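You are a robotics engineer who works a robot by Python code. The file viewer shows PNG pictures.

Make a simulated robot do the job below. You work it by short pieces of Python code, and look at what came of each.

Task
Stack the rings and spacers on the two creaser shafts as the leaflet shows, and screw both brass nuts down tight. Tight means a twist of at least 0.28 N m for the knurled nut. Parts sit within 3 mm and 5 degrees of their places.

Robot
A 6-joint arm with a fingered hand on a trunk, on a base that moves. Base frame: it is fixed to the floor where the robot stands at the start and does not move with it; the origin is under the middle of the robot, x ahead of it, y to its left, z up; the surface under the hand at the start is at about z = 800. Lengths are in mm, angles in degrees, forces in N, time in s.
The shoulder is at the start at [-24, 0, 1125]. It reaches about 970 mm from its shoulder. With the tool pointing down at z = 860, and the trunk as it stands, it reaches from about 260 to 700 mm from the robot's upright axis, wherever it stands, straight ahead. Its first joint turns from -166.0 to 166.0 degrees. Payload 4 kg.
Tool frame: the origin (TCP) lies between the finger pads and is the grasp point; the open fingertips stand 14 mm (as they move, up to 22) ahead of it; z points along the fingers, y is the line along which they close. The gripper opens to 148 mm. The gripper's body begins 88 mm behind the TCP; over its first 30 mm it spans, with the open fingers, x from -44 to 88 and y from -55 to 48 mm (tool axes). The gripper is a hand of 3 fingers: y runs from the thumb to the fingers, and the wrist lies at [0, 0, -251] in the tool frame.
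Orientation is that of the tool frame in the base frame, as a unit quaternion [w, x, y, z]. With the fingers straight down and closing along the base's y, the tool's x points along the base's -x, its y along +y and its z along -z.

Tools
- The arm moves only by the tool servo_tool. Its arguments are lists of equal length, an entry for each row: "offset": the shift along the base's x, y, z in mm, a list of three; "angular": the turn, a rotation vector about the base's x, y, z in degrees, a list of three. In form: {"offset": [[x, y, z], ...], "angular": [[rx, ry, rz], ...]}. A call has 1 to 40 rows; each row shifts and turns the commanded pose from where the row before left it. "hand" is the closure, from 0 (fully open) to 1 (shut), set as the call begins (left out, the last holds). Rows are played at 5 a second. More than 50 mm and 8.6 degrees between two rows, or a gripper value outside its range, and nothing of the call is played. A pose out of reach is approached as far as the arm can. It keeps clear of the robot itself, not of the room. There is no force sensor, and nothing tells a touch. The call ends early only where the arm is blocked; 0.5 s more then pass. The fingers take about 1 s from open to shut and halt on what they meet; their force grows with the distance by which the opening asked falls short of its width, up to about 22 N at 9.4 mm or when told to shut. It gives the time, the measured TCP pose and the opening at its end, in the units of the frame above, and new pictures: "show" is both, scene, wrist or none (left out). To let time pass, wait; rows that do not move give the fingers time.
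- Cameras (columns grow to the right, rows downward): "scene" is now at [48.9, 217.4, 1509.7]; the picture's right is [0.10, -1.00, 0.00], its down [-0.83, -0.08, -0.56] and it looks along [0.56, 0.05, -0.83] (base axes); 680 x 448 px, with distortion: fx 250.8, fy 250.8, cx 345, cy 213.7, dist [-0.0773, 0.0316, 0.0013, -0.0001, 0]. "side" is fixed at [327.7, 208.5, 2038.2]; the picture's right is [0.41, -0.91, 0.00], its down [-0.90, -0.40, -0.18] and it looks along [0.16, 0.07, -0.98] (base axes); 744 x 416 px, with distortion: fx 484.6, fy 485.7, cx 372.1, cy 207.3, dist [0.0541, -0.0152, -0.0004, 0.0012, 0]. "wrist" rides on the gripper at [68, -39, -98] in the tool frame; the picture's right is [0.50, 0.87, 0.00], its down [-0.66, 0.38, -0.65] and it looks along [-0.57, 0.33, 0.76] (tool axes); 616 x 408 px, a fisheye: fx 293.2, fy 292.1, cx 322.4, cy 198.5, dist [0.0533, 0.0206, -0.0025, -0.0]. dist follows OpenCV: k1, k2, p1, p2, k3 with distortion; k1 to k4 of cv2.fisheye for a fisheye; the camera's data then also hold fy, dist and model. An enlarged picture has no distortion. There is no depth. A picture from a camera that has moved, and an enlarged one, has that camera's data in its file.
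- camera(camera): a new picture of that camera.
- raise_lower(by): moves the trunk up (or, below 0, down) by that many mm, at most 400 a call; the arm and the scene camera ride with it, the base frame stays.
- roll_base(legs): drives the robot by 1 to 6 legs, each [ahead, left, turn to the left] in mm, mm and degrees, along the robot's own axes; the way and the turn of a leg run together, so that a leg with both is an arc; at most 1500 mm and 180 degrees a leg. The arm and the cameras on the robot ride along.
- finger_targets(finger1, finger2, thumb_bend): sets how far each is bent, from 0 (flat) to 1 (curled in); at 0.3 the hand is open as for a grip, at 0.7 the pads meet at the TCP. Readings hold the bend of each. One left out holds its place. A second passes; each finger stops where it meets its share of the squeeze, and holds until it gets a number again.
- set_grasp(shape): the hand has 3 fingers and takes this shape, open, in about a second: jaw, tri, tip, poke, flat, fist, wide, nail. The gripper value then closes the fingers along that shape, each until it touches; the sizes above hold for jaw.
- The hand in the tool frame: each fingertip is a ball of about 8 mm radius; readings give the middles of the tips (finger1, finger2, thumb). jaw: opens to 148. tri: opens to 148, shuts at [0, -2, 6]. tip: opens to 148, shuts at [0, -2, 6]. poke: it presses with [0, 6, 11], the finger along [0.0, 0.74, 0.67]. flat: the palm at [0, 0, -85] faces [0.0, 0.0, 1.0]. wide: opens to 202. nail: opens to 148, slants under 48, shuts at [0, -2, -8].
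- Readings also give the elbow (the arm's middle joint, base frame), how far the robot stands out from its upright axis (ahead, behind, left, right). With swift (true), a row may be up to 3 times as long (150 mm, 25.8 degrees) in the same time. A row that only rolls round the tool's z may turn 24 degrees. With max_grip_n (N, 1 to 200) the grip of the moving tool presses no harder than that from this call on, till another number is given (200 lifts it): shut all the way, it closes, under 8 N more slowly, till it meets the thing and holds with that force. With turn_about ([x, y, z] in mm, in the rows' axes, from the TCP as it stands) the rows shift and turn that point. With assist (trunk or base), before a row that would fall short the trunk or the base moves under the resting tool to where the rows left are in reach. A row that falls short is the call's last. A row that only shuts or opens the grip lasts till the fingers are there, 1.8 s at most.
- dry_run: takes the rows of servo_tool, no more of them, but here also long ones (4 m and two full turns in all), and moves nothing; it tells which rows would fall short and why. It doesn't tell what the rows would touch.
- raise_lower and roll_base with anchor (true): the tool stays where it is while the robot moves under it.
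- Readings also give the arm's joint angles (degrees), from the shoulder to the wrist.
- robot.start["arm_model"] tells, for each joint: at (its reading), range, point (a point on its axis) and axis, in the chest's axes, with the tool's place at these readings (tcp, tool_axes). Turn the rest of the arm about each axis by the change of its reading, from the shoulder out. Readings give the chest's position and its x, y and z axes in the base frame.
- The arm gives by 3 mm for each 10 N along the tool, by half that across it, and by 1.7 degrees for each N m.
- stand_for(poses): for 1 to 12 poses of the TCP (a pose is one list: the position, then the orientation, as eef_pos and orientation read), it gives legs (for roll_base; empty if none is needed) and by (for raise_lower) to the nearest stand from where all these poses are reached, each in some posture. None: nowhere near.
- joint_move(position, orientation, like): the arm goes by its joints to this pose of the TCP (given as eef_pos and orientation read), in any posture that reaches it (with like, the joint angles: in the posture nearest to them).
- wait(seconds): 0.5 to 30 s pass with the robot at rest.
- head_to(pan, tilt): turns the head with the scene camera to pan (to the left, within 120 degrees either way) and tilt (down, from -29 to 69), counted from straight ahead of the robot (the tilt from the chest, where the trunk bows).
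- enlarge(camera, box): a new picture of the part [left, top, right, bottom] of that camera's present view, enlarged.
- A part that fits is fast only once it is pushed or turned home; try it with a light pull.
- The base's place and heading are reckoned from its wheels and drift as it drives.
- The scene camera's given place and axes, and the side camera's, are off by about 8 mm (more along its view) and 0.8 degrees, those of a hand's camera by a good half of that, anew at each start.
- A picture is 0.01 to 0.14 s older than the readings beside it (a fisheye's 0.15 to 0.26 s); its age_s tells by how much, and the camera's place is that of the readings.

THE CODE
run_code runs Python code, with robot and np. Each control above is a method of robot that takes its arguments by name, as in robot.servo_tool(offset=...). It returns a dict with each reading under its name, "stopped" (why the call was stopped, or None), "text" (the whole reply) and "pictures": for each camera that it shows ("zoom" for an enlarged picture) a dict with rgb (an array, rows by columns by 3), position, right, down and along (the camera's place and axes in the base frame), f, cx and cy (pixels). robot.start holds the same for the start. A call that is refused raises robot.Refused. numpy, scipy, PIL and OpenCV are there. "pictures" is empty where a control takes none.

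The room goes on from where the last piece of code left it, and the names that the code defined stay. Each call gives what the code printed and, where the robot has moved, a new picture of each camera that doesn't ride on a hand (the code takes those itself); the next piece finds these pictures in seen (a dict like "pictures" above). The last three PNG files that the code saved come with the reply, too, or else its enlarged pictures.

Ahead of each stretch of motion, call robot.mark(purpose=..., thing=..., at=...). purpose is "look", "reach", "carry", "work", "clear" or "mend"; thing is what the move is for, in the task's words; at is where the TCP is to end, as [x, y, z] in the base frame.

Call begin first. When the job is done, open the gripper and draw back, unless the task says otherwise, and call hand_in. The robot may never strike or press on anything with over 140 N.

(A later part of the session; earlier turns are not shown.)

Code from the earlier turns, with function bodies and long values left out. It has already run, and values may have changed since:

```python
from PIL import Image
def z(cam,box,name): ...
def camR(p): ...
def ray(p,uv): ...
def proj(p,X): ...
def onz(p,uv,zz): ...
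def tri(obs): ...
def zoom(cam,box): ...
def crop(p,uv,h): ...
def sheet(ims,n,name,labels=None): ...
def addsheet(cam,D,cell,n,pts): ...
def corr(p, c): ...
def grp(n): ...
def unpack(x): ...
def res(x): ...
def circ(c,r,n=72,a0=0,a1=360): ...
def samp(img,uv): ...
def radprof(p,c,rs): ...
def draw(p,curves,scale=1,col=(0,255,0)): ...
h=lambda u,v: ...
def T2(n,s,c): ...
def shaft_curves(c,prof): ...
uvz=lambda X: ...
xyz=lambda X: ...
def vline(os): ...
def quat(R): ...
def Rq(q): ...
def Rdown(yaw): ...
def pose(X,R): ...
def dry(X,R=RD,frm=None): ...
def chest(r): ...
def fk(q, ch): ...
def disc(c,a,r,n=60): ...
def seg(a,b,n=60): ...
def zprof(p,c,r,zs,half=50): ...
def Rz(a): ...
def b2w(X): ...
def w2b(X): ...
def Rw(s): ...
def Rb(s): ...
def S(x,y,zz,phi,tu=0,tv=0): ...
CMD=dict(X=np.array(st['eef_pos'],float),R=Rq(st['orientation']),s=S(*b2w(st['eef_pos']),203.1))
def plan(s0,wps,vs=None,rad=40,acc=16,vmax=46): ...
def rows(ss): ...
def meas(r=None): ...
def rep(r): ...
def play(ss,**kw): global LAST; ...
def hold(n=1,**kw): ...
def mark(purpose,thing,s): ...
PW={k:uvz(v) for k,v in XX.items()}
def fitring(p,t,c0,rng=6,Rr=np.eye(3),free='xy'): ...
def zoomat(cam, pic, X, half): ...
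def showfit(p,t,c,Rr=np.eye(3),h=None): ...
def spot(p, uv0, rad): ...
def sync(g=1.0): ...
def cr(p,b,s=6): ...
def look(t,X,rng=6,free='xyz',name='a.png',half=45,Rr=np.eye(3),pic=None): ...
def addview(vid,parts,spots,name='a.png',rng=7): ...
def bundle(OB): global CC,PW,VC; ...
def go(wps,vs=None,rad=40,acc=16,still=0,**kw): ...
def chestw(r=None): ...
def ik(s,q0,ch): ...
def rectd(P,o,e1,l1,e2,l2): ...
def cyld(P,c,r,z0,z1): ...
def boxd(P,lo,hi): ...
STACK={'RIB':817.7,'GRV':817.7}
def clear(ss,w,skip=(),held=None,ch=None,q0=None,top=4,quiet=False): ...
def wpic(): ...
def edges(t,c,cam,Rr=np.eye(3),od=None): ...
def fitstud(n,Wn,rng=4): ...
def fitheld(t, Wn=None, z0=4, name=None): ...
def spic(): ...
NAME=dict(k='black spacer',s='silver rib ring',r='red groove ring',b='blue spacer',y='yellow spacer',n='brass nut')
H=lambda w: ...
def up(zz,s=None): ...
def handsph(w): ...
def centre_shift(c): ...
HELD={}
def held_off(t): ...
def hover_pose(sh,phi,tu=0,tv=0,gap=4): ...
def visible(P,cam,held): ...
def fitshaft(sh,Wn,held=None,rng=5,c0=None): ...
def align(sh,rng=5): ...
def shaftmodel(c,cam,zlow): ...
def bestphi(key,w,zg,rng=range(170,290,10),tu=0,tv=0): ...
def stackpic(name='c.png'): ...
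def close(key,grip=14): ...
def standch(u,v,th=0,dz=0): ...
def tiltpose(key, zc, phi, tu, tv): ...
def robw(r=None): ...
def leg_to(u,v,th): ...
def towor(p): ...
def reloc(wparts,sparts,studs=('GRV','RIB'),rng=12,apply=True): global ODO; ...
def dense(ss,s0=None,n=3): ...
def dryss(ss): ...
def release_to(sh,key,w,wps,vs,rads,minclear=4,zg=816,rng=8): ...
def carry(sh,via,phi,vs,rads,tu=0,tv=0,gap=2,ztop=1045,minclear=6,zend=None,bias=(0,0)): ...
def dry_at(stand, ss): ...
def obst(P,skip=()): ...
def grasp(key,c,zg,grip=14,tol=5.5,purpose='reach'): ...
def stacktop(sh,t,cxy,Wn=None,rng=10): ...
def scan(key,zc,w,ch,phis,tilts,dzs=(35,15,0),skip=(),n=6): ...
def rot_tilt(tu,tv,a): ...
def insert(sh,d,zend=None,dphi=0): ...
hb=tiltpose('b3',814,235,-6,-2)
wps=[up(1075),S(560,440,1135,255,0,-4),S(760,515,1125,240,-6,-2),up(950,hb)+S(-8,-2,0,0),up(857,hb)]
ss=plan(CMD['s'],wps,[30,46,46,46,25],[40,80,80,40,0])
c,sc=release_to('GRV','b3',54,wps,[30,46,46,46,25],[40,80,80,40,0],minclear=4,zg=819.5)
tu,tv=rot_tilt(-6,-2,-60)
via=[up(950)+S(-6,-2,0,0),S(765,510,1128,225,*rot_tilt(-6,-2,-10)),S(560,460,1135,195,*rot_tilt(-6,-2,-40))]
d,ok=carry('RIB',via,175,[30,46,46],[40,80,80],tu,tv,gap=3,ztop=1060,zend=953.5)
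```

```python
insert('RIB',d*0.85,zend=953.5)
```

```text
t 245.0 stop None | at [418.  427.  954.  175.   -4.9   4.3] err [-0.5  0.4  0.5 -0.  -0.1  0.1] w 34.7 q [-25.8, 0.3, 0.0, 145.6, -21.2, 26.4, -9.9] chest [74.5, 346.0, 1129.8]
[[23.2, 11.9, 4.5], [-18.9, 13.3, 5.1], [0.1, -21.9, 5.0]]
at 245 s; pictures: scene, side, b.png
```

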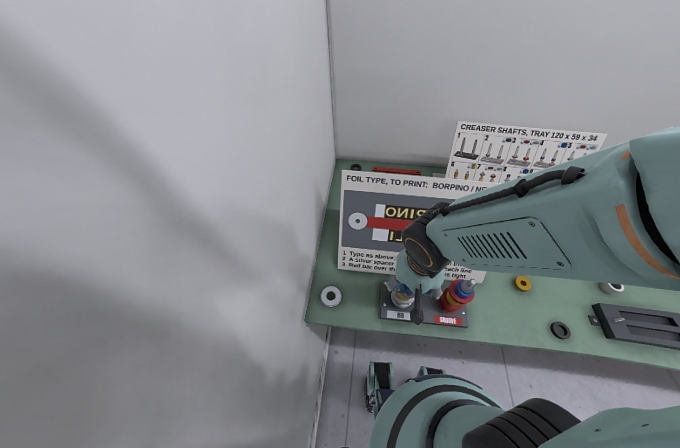

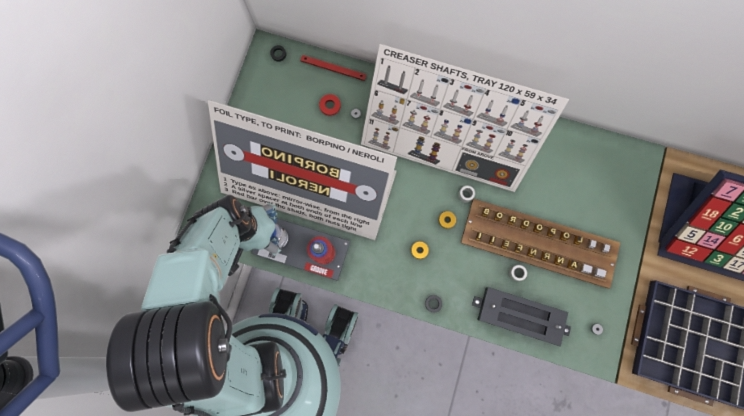

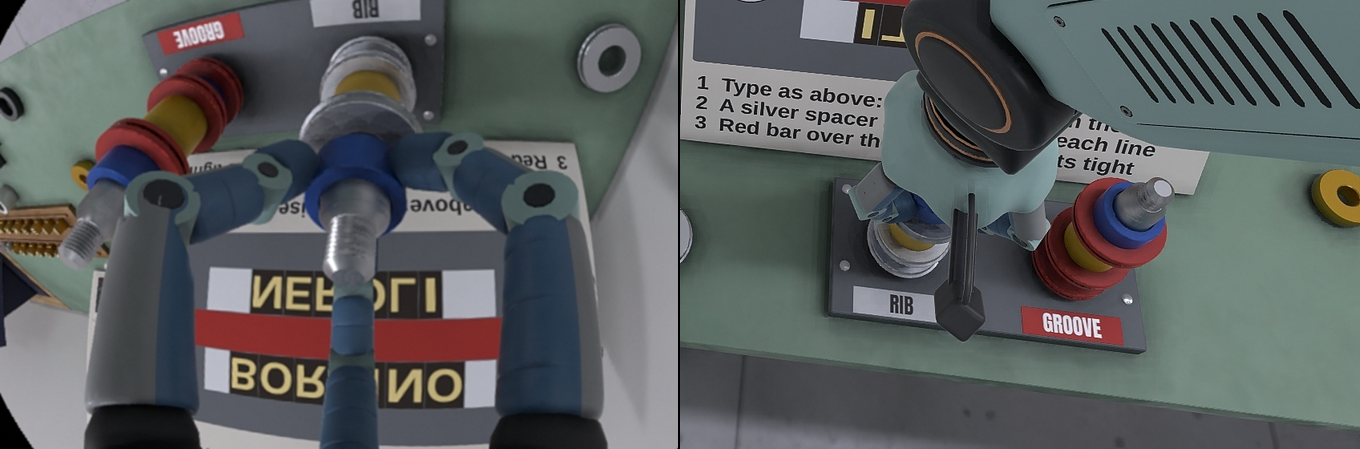

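```python
bestphi('r3',76,816,range(150,260,10))
```

```text
150 clear [('bar', (35.0, 'f150')), ('nut', (41.0, 'f270')), ('foil', (53.0, 'fore'))] ikerr 0.2 qend [ -7.  59.   0.  60.  -1.  53. -21.] elbow range 60.0 61.0
160 clear [('bar', (31.0, 'f150')), ('nut', (33.0, 'f270')), ('foil', (53.0, 'fore'))] ikerr 0.2 qend [ -7.  59.   0.  60.  -1.  53. -31.] elbow range 60.0 61.0
170 clear [('nut', (23.0, 'f270')), ('bar', (29.0, 'f150')), ('leaf', (46.0, 'f270'))] ikerr 0.2 qend [ -7.  59.   0.  60.  -1.  53. -41.] elbow range 60.0 61.0
180 clear [('nut', (14.0, 'f270')), ('bar', (28.0, 'f150')), ('leaf', (39.0, 'f270'))] ikerr 0.2 qend [ -7.  59.   0.  60.  -1.  53. -51.] elbow range 60.0 61.0
190 clear [('nut', (5.0, 'f270')), ('bar', (29.0, 'f150')), ('leaf', (34.0, 'f270'))] ikerr 0.2 qend [ -7.  59.   0.  60.  -1.  53. -61.] elbow range 60.0 61.0
200 clear [('nut', (-1.0, 'f270')), ('bar', (31.0, 'f150')), ('leaf', (32.0, 'f270'))] ikerr 0.2 qend [ -7.  59.   0.  60.  -1.  53. -71.] elbow range 60.0 61.0
210 clear [('nut', (-3.0, 'f270')), ('leaf', (30.0, 'f270')), ('bar', (35.0, 'f150'))] ikerr 0.2 qend [ -7.  59.   0.  60.  -1.  53. -81.] elbow range 60.0 61.0
220 clear [('nut', (-0.0, 'f270')), ('leaf', (32.0, 'f270')), ('bar', (41.0, 'f150'))] ikerr 0.2 qend [ -7.  59.   0.  60.  -1.  53. -91.] elbow range 60.0 61.0
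230 clear [('nut', (6.0, 'f270')), ('leaf', (38.0, 'f270')), ('bar', (48.0, 'f150'))] ikerr 0.2 qend [  -7.   59.    0.   60.   -1.   53. -101.] elbow range 60.0 61.0
240 clear [('nut', (15.0, 'f270')), ('leaf', (25.0, 'cam')), ('foilbase', (51.0, 'f30'))] ikerr 0.2 qend [  -7.   59.    0.   60.   -1.   53. -111.] elbow range 60.0 61.0
250 clear [('leaf', (13.0, 'cam')), ('nut', (24.0, 'f270')), ('bar', (48.0, 'f270'))] ikerr 0.2 qend [  -7.   59.    0.   60.   -1.   53. -121.] elbow range 60.0 61.0
at 245 s; pictures: none, as the robot has not moved
```

```python
k=PW['r3']+[1,-2.5,0]
wps=[up(1075),S(560,425,1135,170,-2,2),S(715,420,1128,165),S(k[0]-4,k[1],1000,165),S(k[0],k[1],846,165)]
c,sc=release_to('RIB','r3',76,wps,[30,46,46,46,25],[40,80,70,40,0],minclear=4,zg=816)
STACK['RIB']=951.7
```

```text
clear [('RIB', (7.0, 'tip30')), ('r3', (23.0, 'tip30')), ('nut', (34.0, 'tip270')), ('foil', (42.0, 'tip270'))] ikerr 0.3 qend [ -7.  56.   0.  61.  -1.  56. -37.] elbow range 60.0 145.0
t 246.2 stop None | at [418.6 425.8 952.7 175.   -5.    4.3] err [ 0.1 -0.8 -0.8 -0.  -0.2  0.1] w 76.4 q [-25.6, 0.4, 0.0, 145.5, -21.3, 26.2, -10.0] chest [75.5, 344.2, 1129.4]
t 251.5 stop None | at [799.2 422.7 845.2 165.2  -0.4  -0.2] err [ 0.6  3.8 -0.8  0.2 -0.4 -0.2] w 76.3 q [-7.6, 55.8, 0.0, 61.2, -1.0, 55.2, -36.5] chest [75.5, 344.3, 1129.4]
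fit r [799.  420.  811.7] score 1.89 rel TCP [ -0.3  -2.7 -33.5]
at 252 s; pictures: scene, side, a.png, c.png
```

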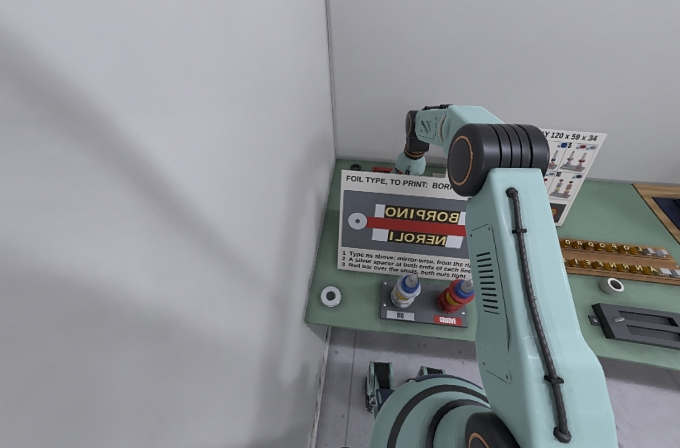

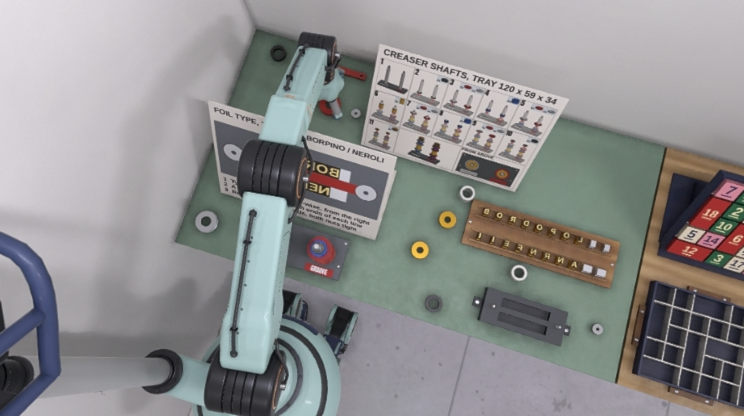

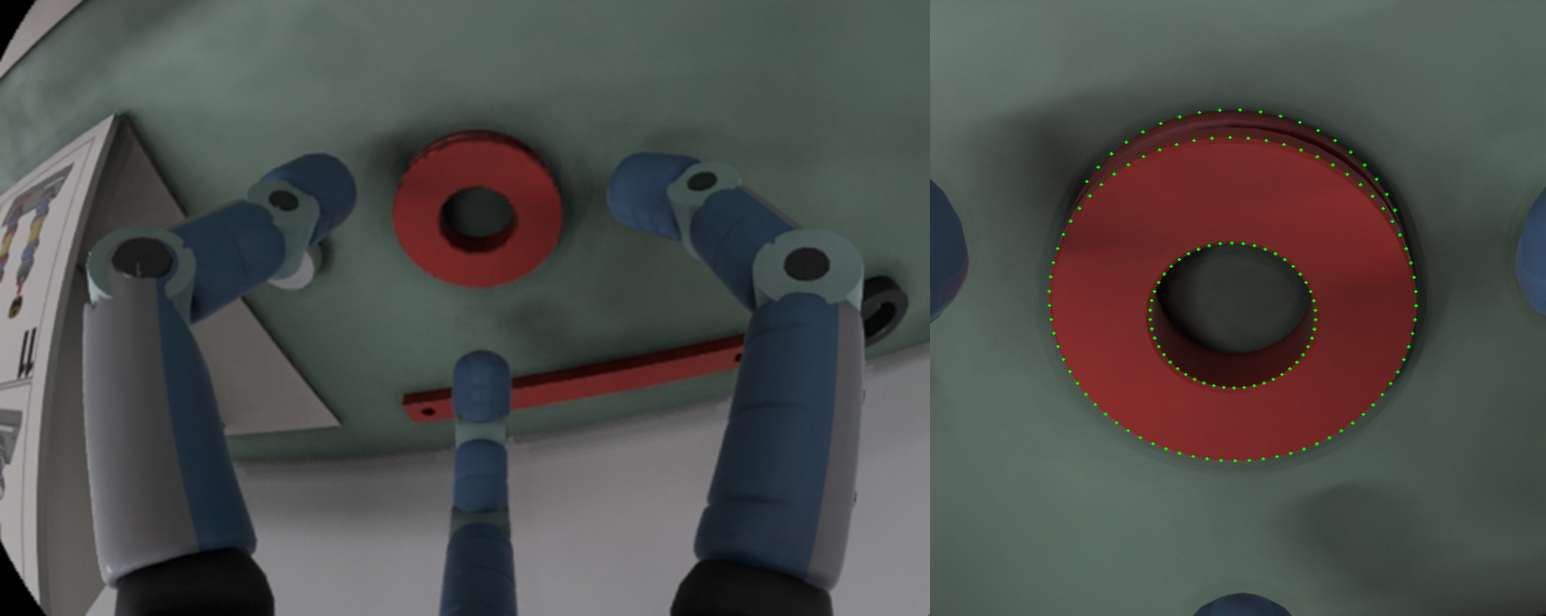

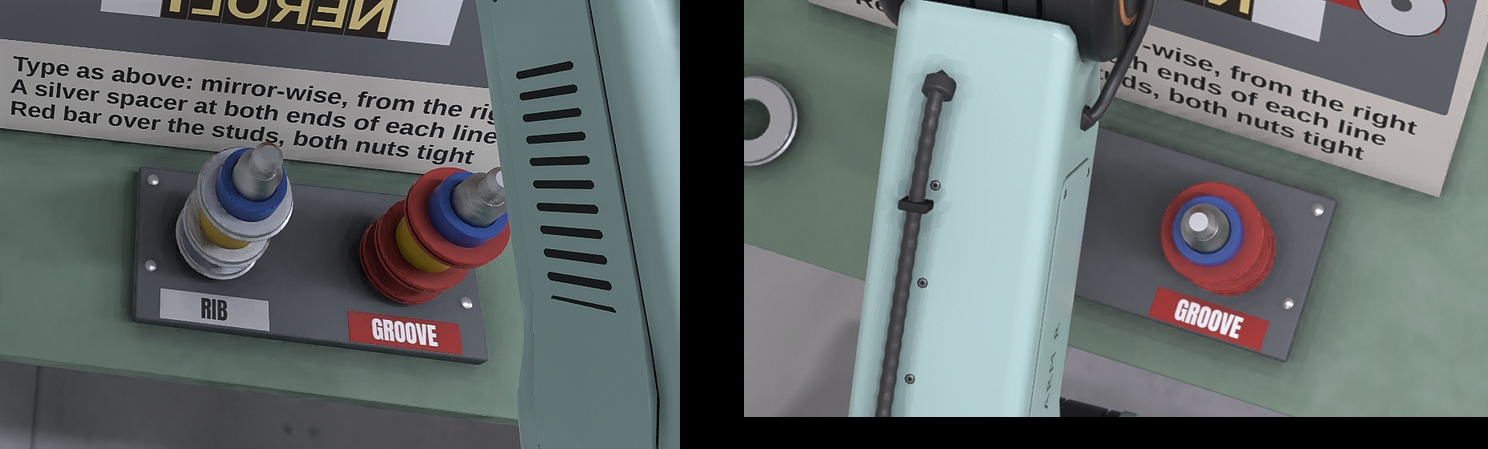

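```python
ok=grasp('r3',c,816);print(ok,HELD)
```

```text
t 252.8 stop None | at [799.1 416.6 817.  165.2  -0.4  -0.1] err [ 0.5  1.6  0.5  0.2 -0.4 -0.1] w 76.3 q [-7.2, 58.5, 0.0, 60.6, -1.0, 53.1, -37.0] chest [75.5, 344.2, 1129.4]
fit r [798.8 420.1 813.6] score 1.96 rel TCP [-0.3  3.5 -3.4]
off [0.11 2.4 ]
t 254.4 stop None | at [799.  416.7 816.7 165.2  -0.4  -0.1] err [ 0.4  1.7  0.2  0.2 -0.4 -0.1] w 52.0 q [-7.2, 58.5, 0.0, 60.6, -1.0, 53.0, -37.0] chest [75.6, 344.3, 1129.4]
[[29.2, 17.4, 5.6], [-27.6, 15.8, 4.6], [-0.1, -32.1, 5.2]]
held r rel TCP (world axes) [-1.2  2.  -3.4] tool axes [2.3 0.5 3.4] lean u,v [-0.2 -0.2] score 1.88
True {'off': array([2.31, 0.53, 3.37]), 't': 'r', 'z': 4.404489473788317}
at 254 s; pictures: scene, side, a.png, b.png
```

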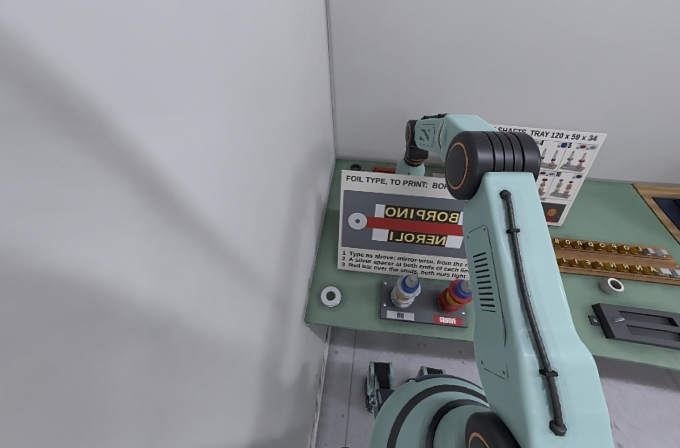

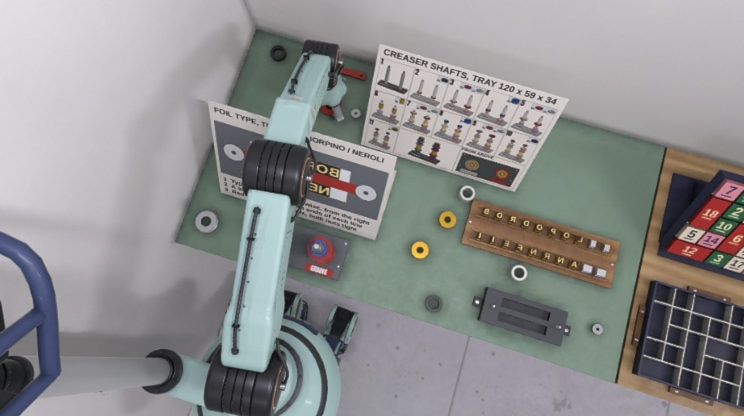

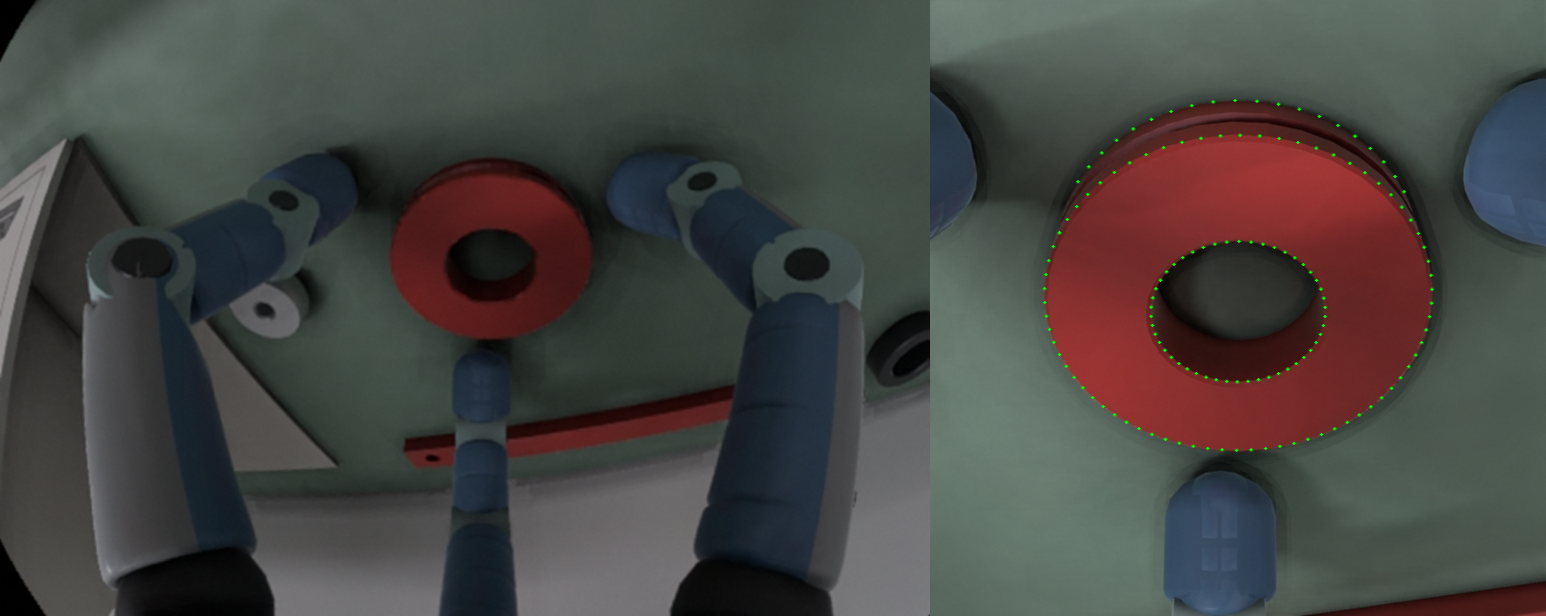

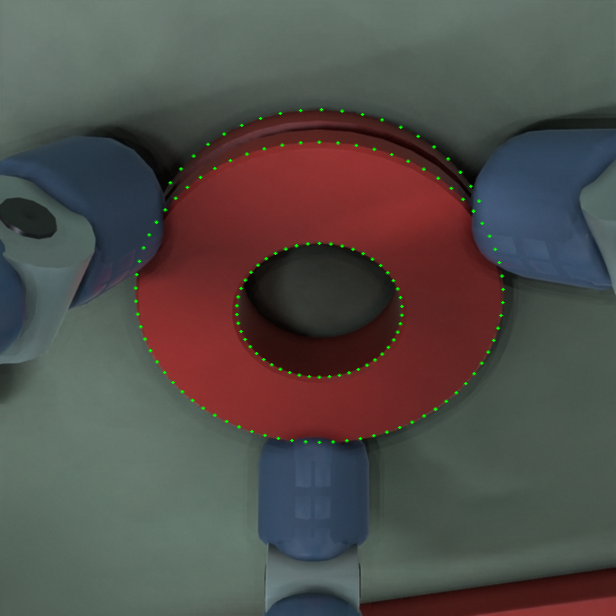

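```python
via=[up(1000)+S(-4,0,0,0),S(712,400,1130,170),S(560,350,1135,180)]
d,ok=carry('GRV',via,190,[30,46,46],[40,70,80],0,0,gap=3,ztop=1060,bias=(1,-2));print(d)
```

```text
clear [('nut', (26.0, 'held')), ('GRV', (43.0, 'held')), ('foil', (44.0, 'held')), ('leaf', (44.0, 'f270'))] ikerr 0.3 qend [  6. -15.   0. 138.   1.  49. -76.] elbow range 60.0 138.0
clear [('RIB', (61.0, 'f30')), ('foil', (92.0, 'f150')), ('plate', (136.0, 'tip30')), ('foilbase', (154.0, 'tip150'))] ikerr 0.0 qend [  6.  -4.   0. 145.   2.  31. -77.] elbow range 142.0 145.0
t 259.6 stop None | at [ 420.6  302.5 1008.8  189.8   -0.3   -0.4] err [ 1.8 -0.2 -1.4 -0.2 -0.3 -0.4] w 51.7 q [6.7, -9.7, 0.0, 142.3, 1.9, 39.7, -77.6] chest [75.4, 344.3, 1129.4]
held r rel TCP (world axes) [-1.3 -0.4 -3.6] tool axes [ 1.1 -0.9  3.6] lean u,v [-0.2 -0.4] score 1.79
stud [410.8 310.  993. ] 0.63 stud-ring [-8.5  7.8 -6.8]
ok False
[-8.52  7.81]
at 260 s; pictures: scene, side, a.png
```

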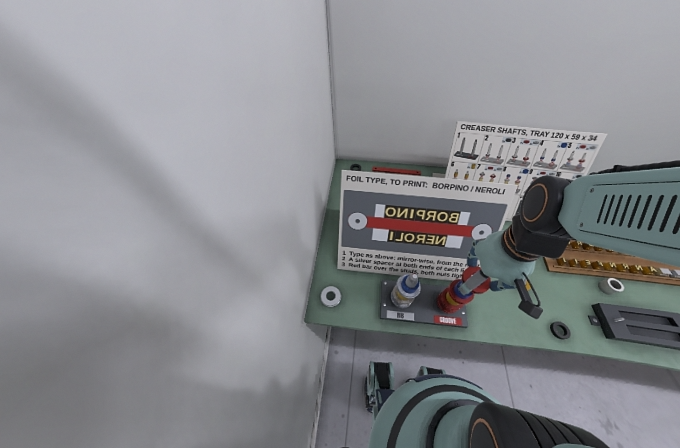

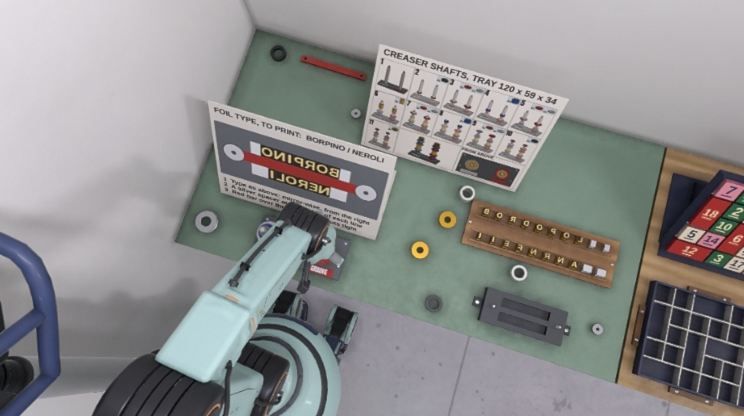

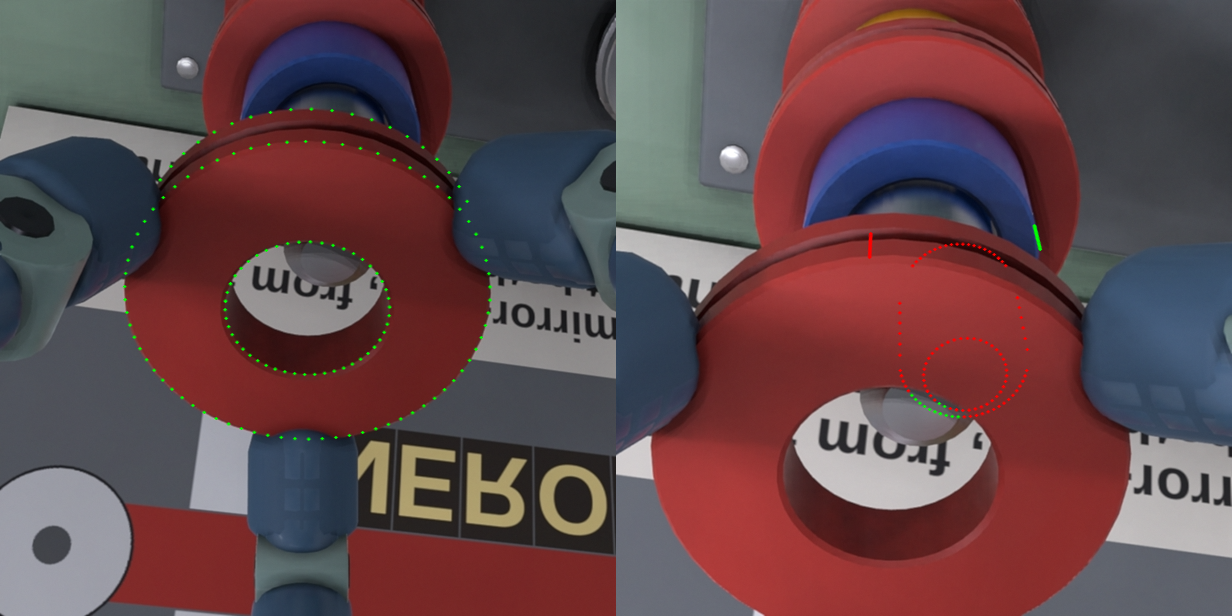

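```python
d,sc,Rr=align('GRV',rng=2.5);print(d,sc)
```

```text
held r rel TCP (world axes) [-1.3 -0.4 -3.6] tool axes [ 1.1 -0.9  3.6] lean u,v [-0.2 -0.4] score 1.8
stud [416.1 305.5 993. ] 0.65 stud-ring [-3.1  3.4 -6.8]
[-3.15  3.36] 0.6545993280317909
at 260 s; pictures: a.png
```

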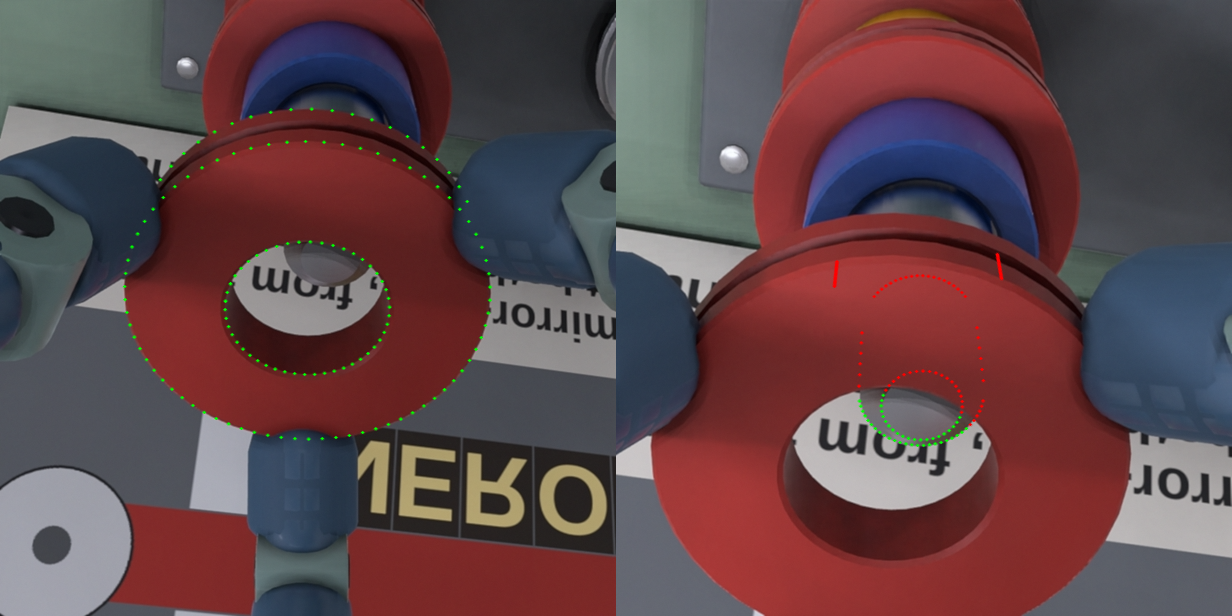

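```python
insert('GRV',d*np.array([.8,1.0]),zend=968.5)
```

```text
t 261.3 stop None | at [416.5 306.4 968.6 189.8  -0.3  -0.3] err [ 0.3  0.4  0.1 -0.2 -0.3 -0.3] w 51.6 q [5.6, -4.1, 0.0, 145.6, 2.0, 30.7, -76.6] chest [75.6, 343.9, 1129.4]
[[29.3, 17.0, 5.4], [-28.4, 15.7, 5.4], [0.4, -33.5, 5.5]]
at 261 s; pictures: scene, side, b.png
```

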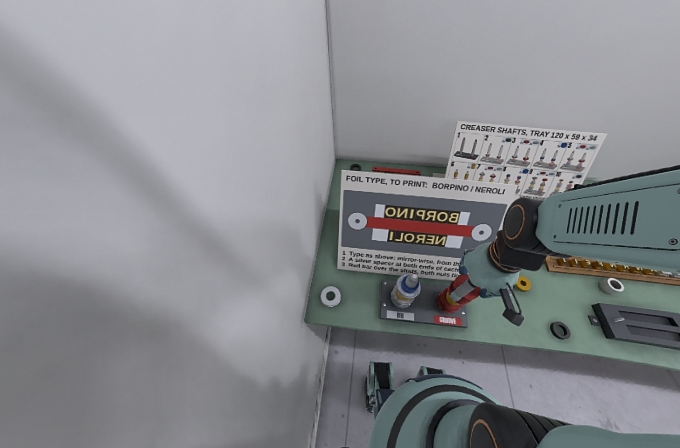

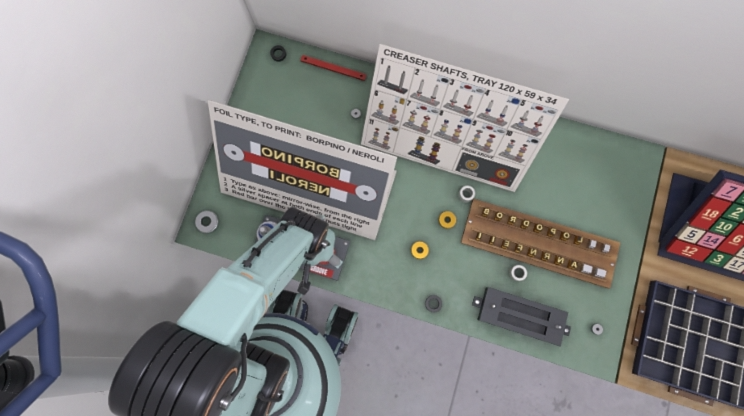

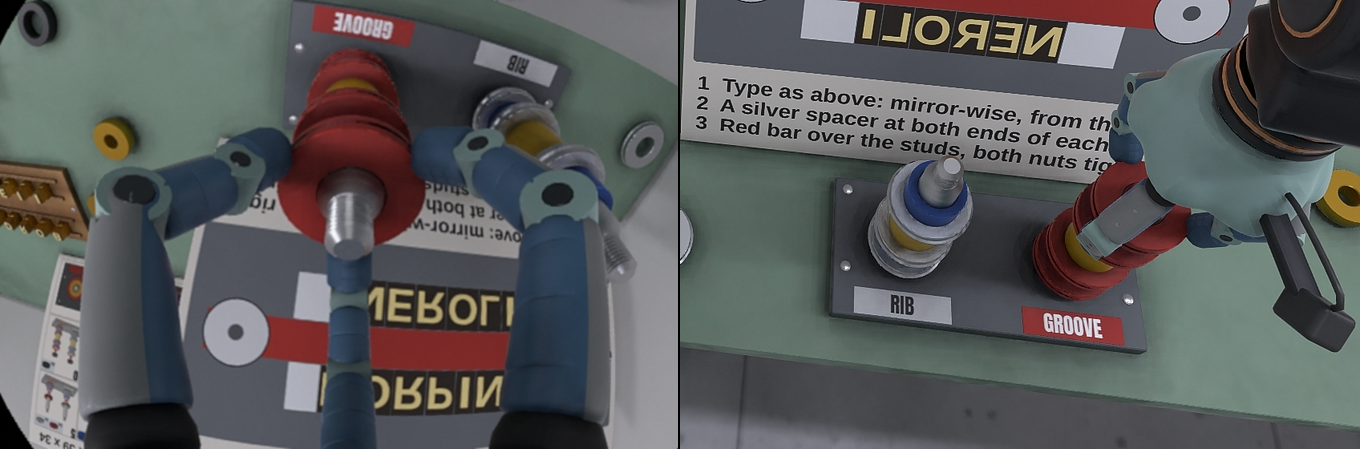

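```python
bestphi('s1',72,815.3,range(190,240,5))
k=PW['s1']+[1,-2,0]
wps=[up(1050),S(408,590,1045,208),S(k[0],k[1],960,210),S(k[0],k[1],846,210)]
ss=plan(CMD['s'],wps,[30,46,46,25],[40,60,40,0]);clear(dense(ss)[3:],72,top=6);print(dryss(ss))
```

```text
190 clear [('wallL', (3.0, 'f30')), ('foil', (24.0, 'f150')), ('foilbase', (26.0, 'f150'))] ikerr 0.2 qend [-48.  34.   0. 126. -22.  15.  -1.] elbow range 126.0 127.0
195 clear [('wallL', (7.0, 'f30')), ('foil', (27.0, 'f150')), ('foilbase', (29.0, 'f150'))] ikerr 0.1 qend [-48.  34.   0. 126. -22.  15.  -6.] elbow range 126.0 127.0
200 clear [('wallL', (11.0, 'f30')), ('foil', (30.0, 'f150')), ('foilbase', (32.0, 'f150'))] ikerr 0.0 qend [-48.  34.   0. 126. -22.  15. -11.] elbow range 126.0 127.0
205 clear [('wallL', (16.0, 'f30')), ('foil', (34.0, 'f150')), ('foilbase', (36.0, 'f150'))] ikerr 0.0 qend [-48.  34.   0. 126. -22.  15. -16.] elbow range 126.0 127.0
210 clear [('wallL', (16.0, 'body')), ('foil', (39.0, 'f150')), ('foilbase', (40.0, 'f150'))] ikerr 0.0 qend [-48.  34.   0. 126. -22.  15. -21.] elbow range 126.0 127.0
215 clear [('wallL', (16.0, 'f150')), ('foil', (43.0, 'f150')), ('foilbase', (44.0, 'f150'))] ikerr 0.0 qend [-48.  34.   0. 126. -22.  15. -26.] elbow range 126.0 127.0
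220 clear [('wallL', (11.0, 'f150')), ('foil', (47.0, 'f150')), ('foilbase', (49.0, 'f150'))] ikerr 0.0 qend [-48.  34.   0. 126. -22.  15. -31.] elbow range 126.0 127.0
225 clear [('wallL', (7.0, 'f150')), ('foil', (51.0, 'f150')), ('foilbase', (53.0, 'f150'))] ikerr 0.0 qend [-48.  34.   0. 126. -22.  15. -36.] elbow range 126.0 127.0
230 clear [('wallL', (3.0, 'f150')), ('foil', (55.0, 'f270')), ('foilbase', (57.0, 'f150'))] ikerr 0.0 qend [-48.  34.   0. 126. -22.  15. -41.] elbow range 126.0 127.0
235 clear [('wallL', (-1.0, 'f150')), ('foil', (50.0, 'f270')), ('foilbase', (53.0, 'f270'))] ikerr 0.0 qend [-48.  34.   0. 126. -22.  15. -46.] elbow range 126.0 127.0
clear [('wallL', (18.0, 'body')), ('GRV', (22.0, 'tip30')), ('s1', (22.0, 'tip30')), ('RIB', (40.0, 'tip270')), ('foil', (50.0, 'f150')), ('foilbase', (53.0, 'tip150'))] ikerr 0.2 qend [-48.  29.   0. 127. -17.  19. -26.] elbow range 125.0 144.0
every row is in reach
at 261 s; pictures: scene, side
```

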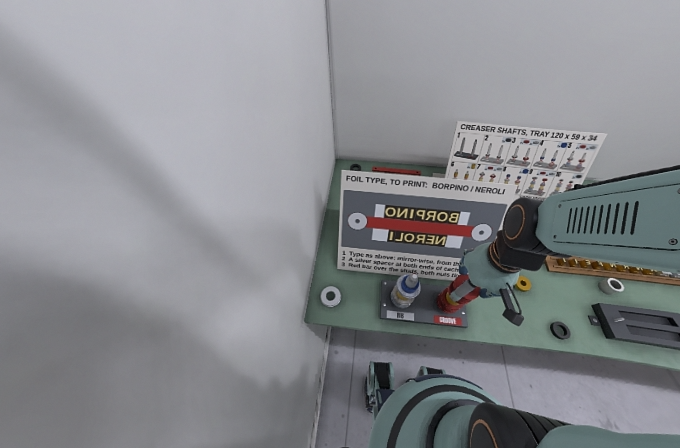

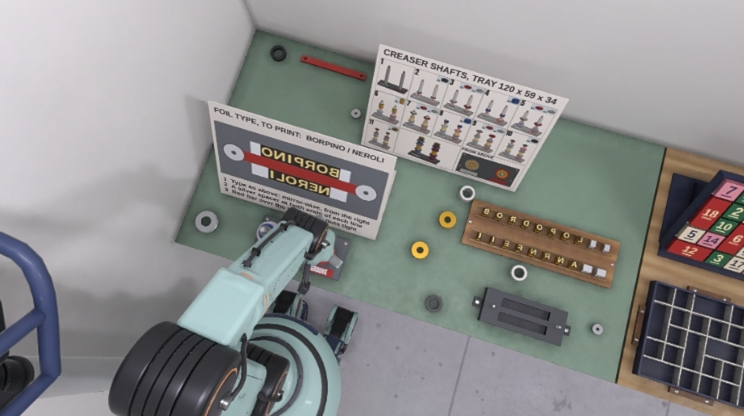

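```python
c,sc=release_to('GRV','s1',72,wps,[30,42,36,25],[40,60,40,0],minclear=4,zg=815.3)
STACK['GRV']=963.2
```

```text
clear [('GRV', (15.0, 'tip30')), ('wallL', (18.0, 'body')), ('s1', (22.0, 'tip30')), ('RIB', (39.0, 'tip270'))] ikerr 0.2 qend [-48.  29.   0. 127. -17.  19. -26.] elbow range 125.0 145.0
t 262.4 stop None | at [416.7 307.4 969.3 190.   -0.3  -0.3] err [ 0.5  1.4  0.8 -0.  -0.3 -0.3] w 76.2 q [5.5, -4.1, 0.0, 145.6, 2.1, 30.7, -76.6] chest [75.5, 344.2, 1129.4]
t 266.7 stop None | at [406.  620.  846.4 210.2  -0.2   0. ] err [ 1.2  1.3  0.4  0.2 -0.2  0. ] w 71.9 q [-47.7, 29.2, 0.0, 127.0, -17.1, 19.3, -26.0] chest [75.5, 344.2, 1129.4]
fit s [404.1 620.2 813.8] score 2.23 rel TCP [ -1.9   0.1 -32.6]
at 267 s; pictures: scene, side, a.png, c.png
```

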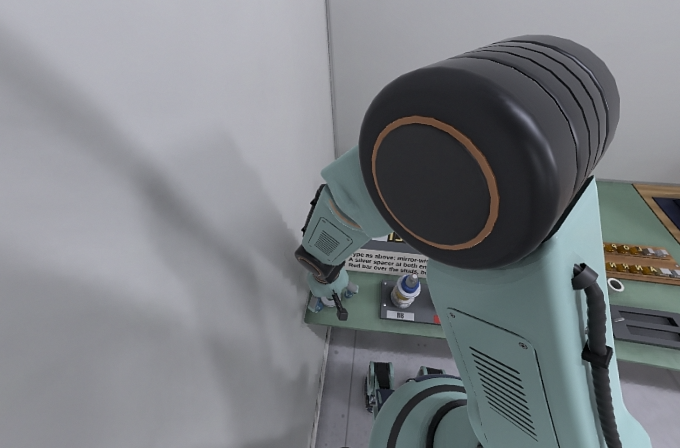

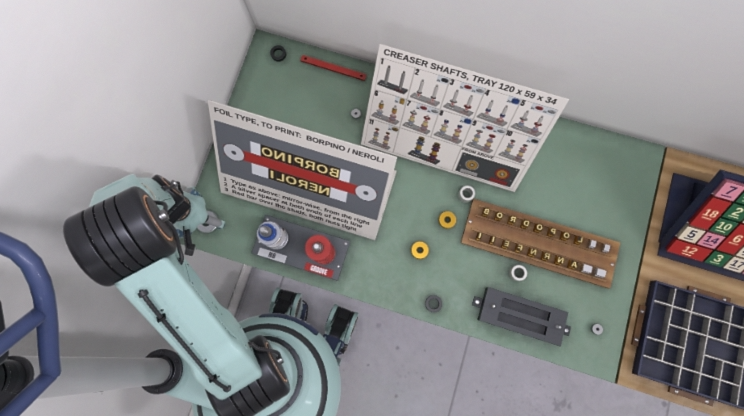

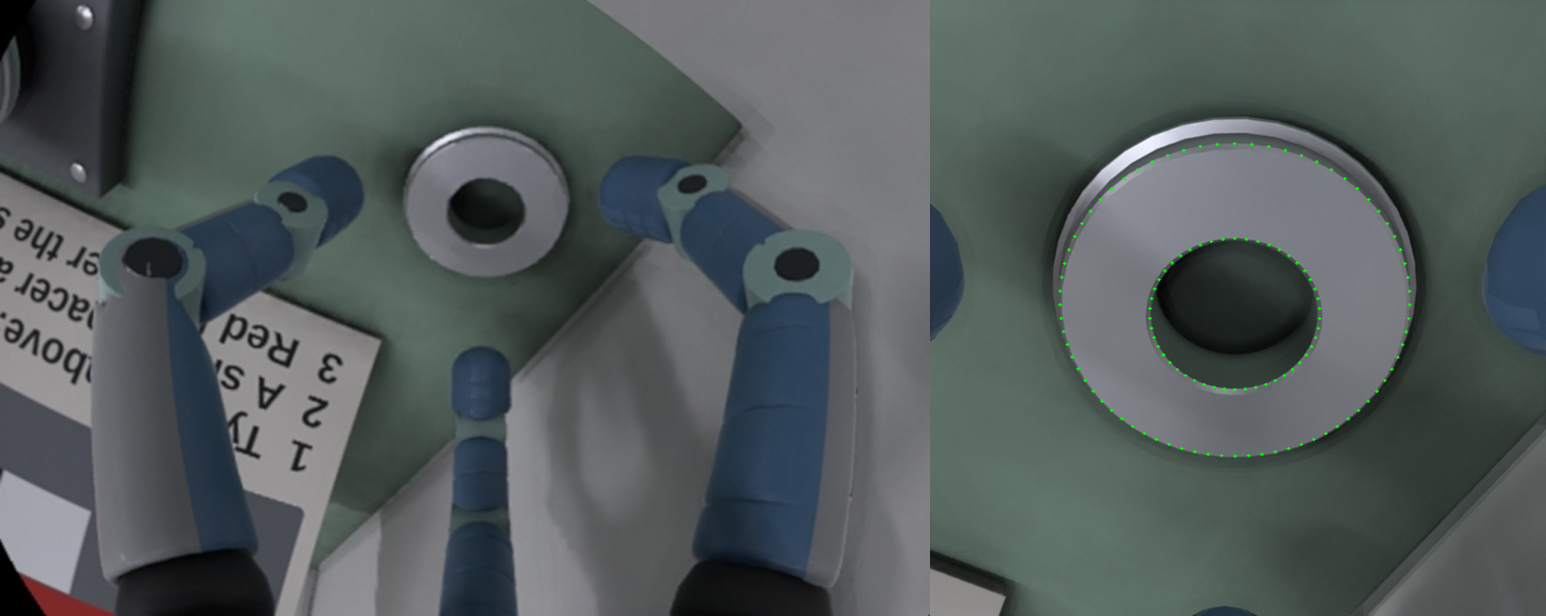

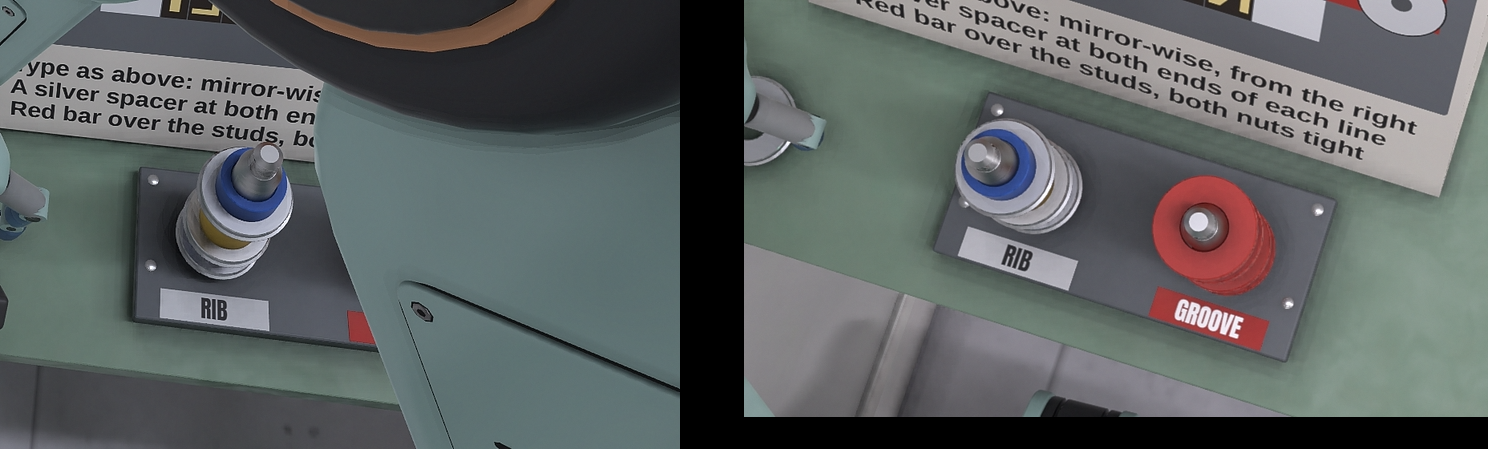

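```python
ok=grasp('s1',c,815.3);print(ok,HELD)
```

```text
t 268.2 stop None | at [404.6 620.8 815.1 210.2  -0.1  -0.1] err [ 0.7  2.5  0.   0.2 -0.1 -0.1] w 72.0 q [-47.3, 34.2, 0.0, 126.3, -21.2, 15.1, -22.0] chest [75.4, 344.0, 1129.5]
fit s [402.5 619.7 813.8] score 2.18 rel TCP [-2.1 -1.1 -1.3]
off [-1.01 -1.6 ]
t 268.9 stop None | at [404.5 620.9 815.1 210.2  -0.1  -0.1] err [ 0.6  2.6  0.   0.2 -0.1 -0.1] w 59.6 q [-47.3, 34.2, 0.0, 126.4, -21.4, 15.1, -21.9] chest [75.4, 344.1, 1129.4]
[[33.8, 19.8, 5.4], [-32.5, 19.4, 6.3], [0.0, -35.5, 5.9]]
held s rel TCP (world axes) [-1.4 -0.8 -1.9] tool axes [ 1.4 -0.8  1.9] lean u,v [-1.  -0.2] score 2.2
True {'off': array([ 1.38, -0.8 ,  1.92]), 't': 's', 'z': 3.0542356100586403}
at 269 s; pictures: scene, side, a.png, b.png
```

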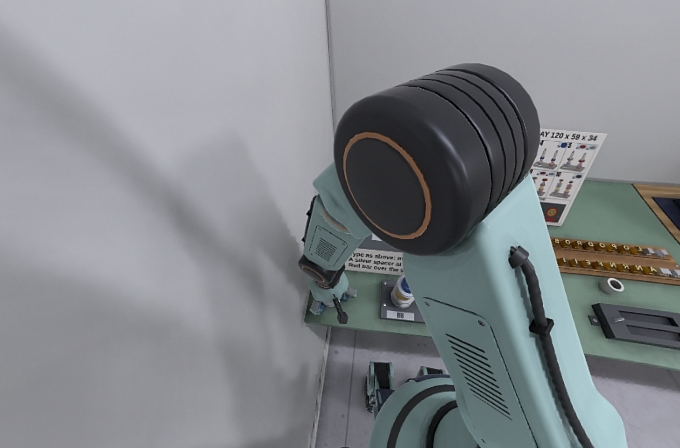

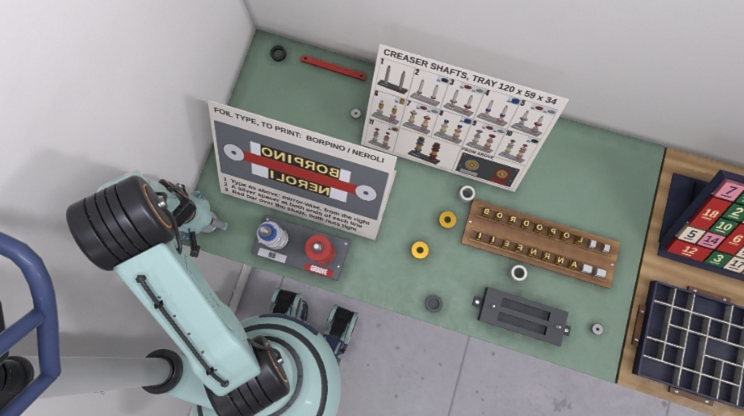

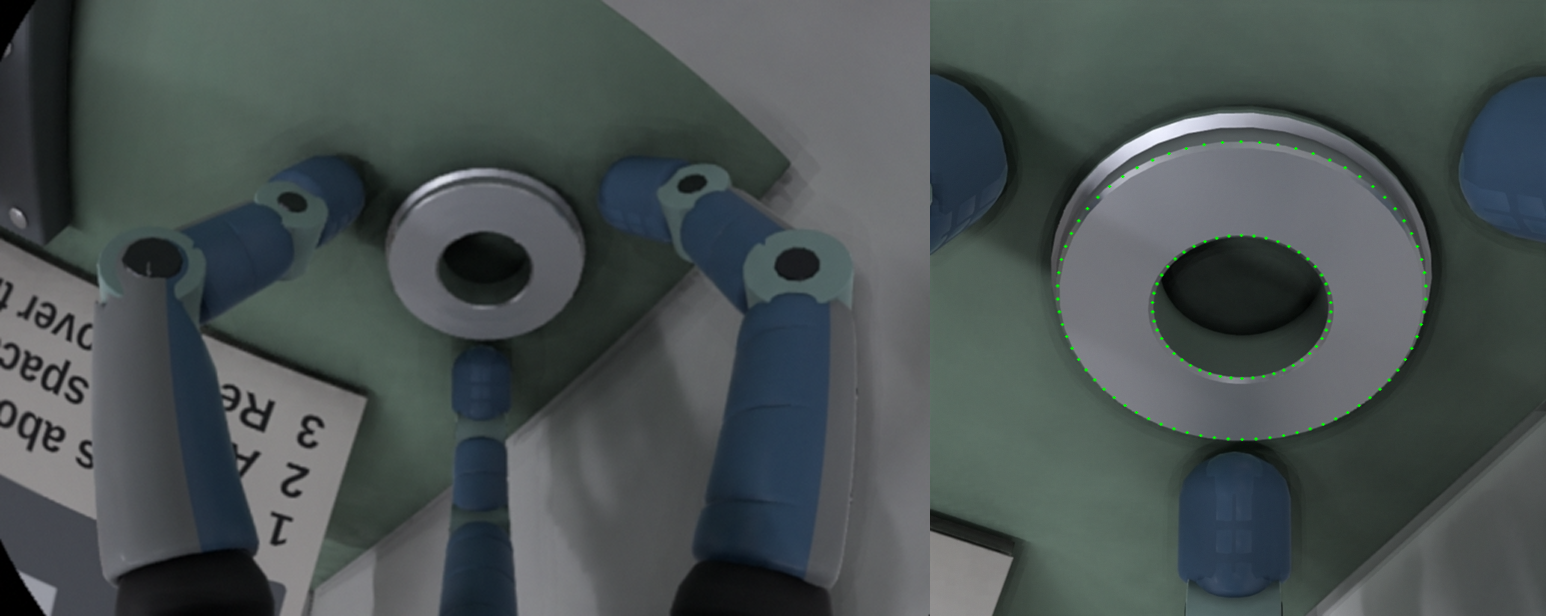

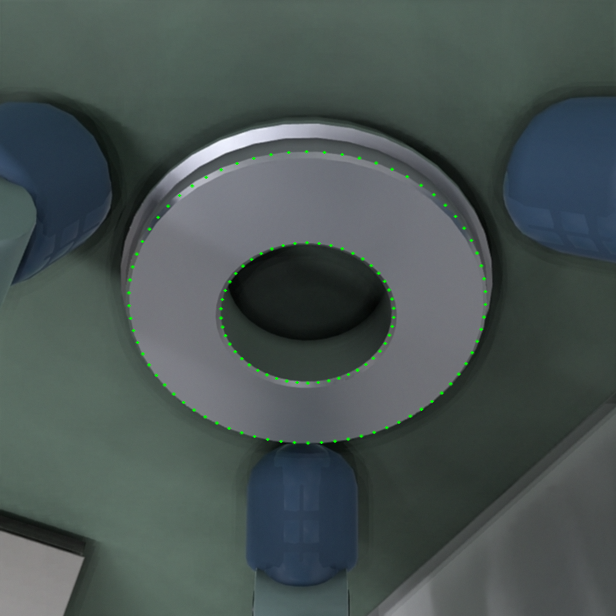

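```python
r=robot.camera(camera='wrist');print(r['text'])
c_,Rr,im=held_off('s');Image.fromarray(im).save('b.png')
```

```text
taken
held s rel TCP (world axes) [-1.4 -0.8 -1.9] tool axes [ 1.4 -0.8  1.9] lean u,v [-1.  -0.2] score 2.19
at 269 s; pictures: b.png
```

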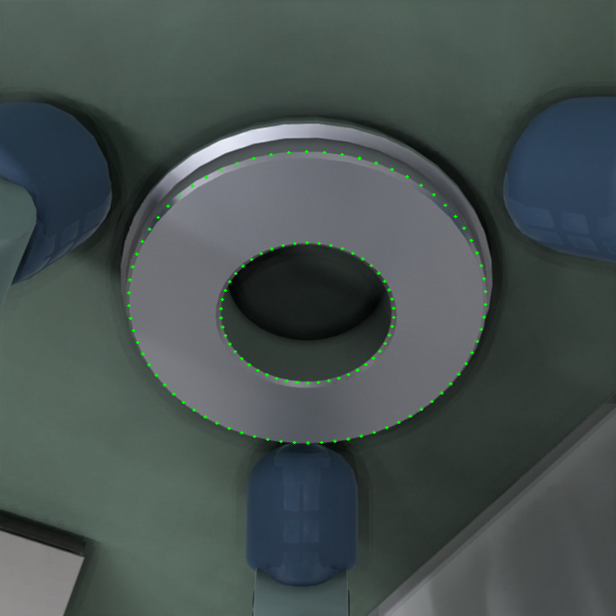

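```python
s=CMD['s'].copy();s[2]+=1.0
mark('mend',NAME['s'],s);r=play([s,s,s],hand=1.0,max_grip_n=14);print(r['fingertips'])
c_,Rr,im=held_off('s');Image.fromarray(im).save('b.png')
```

```text
t 269.9 stop None | at [404.5 620.8 814.9 210.2  -0.2   0. ] err [ 0.6  2.5 -1.2  0.2 -0.2  0. ] w 48.7 q [-47.4, 34.2, 0.0, 126.4, -21.8, 15.1, -21.4] chest [75.6, 344.3, 1129.4]
[[29.0, 17.2, 5.1], [-28.3, 17.1, 4.7], [0.3, -29.4, 5.0]]
held s rel TCP (world axes) [-1.9 -0.2 -1.5] tool axes [ 1.9 -0.2  1.5] lean u,v [-0.2 -0.4] score 2.13
at 270 s; pictures: scene, side, b.png
```

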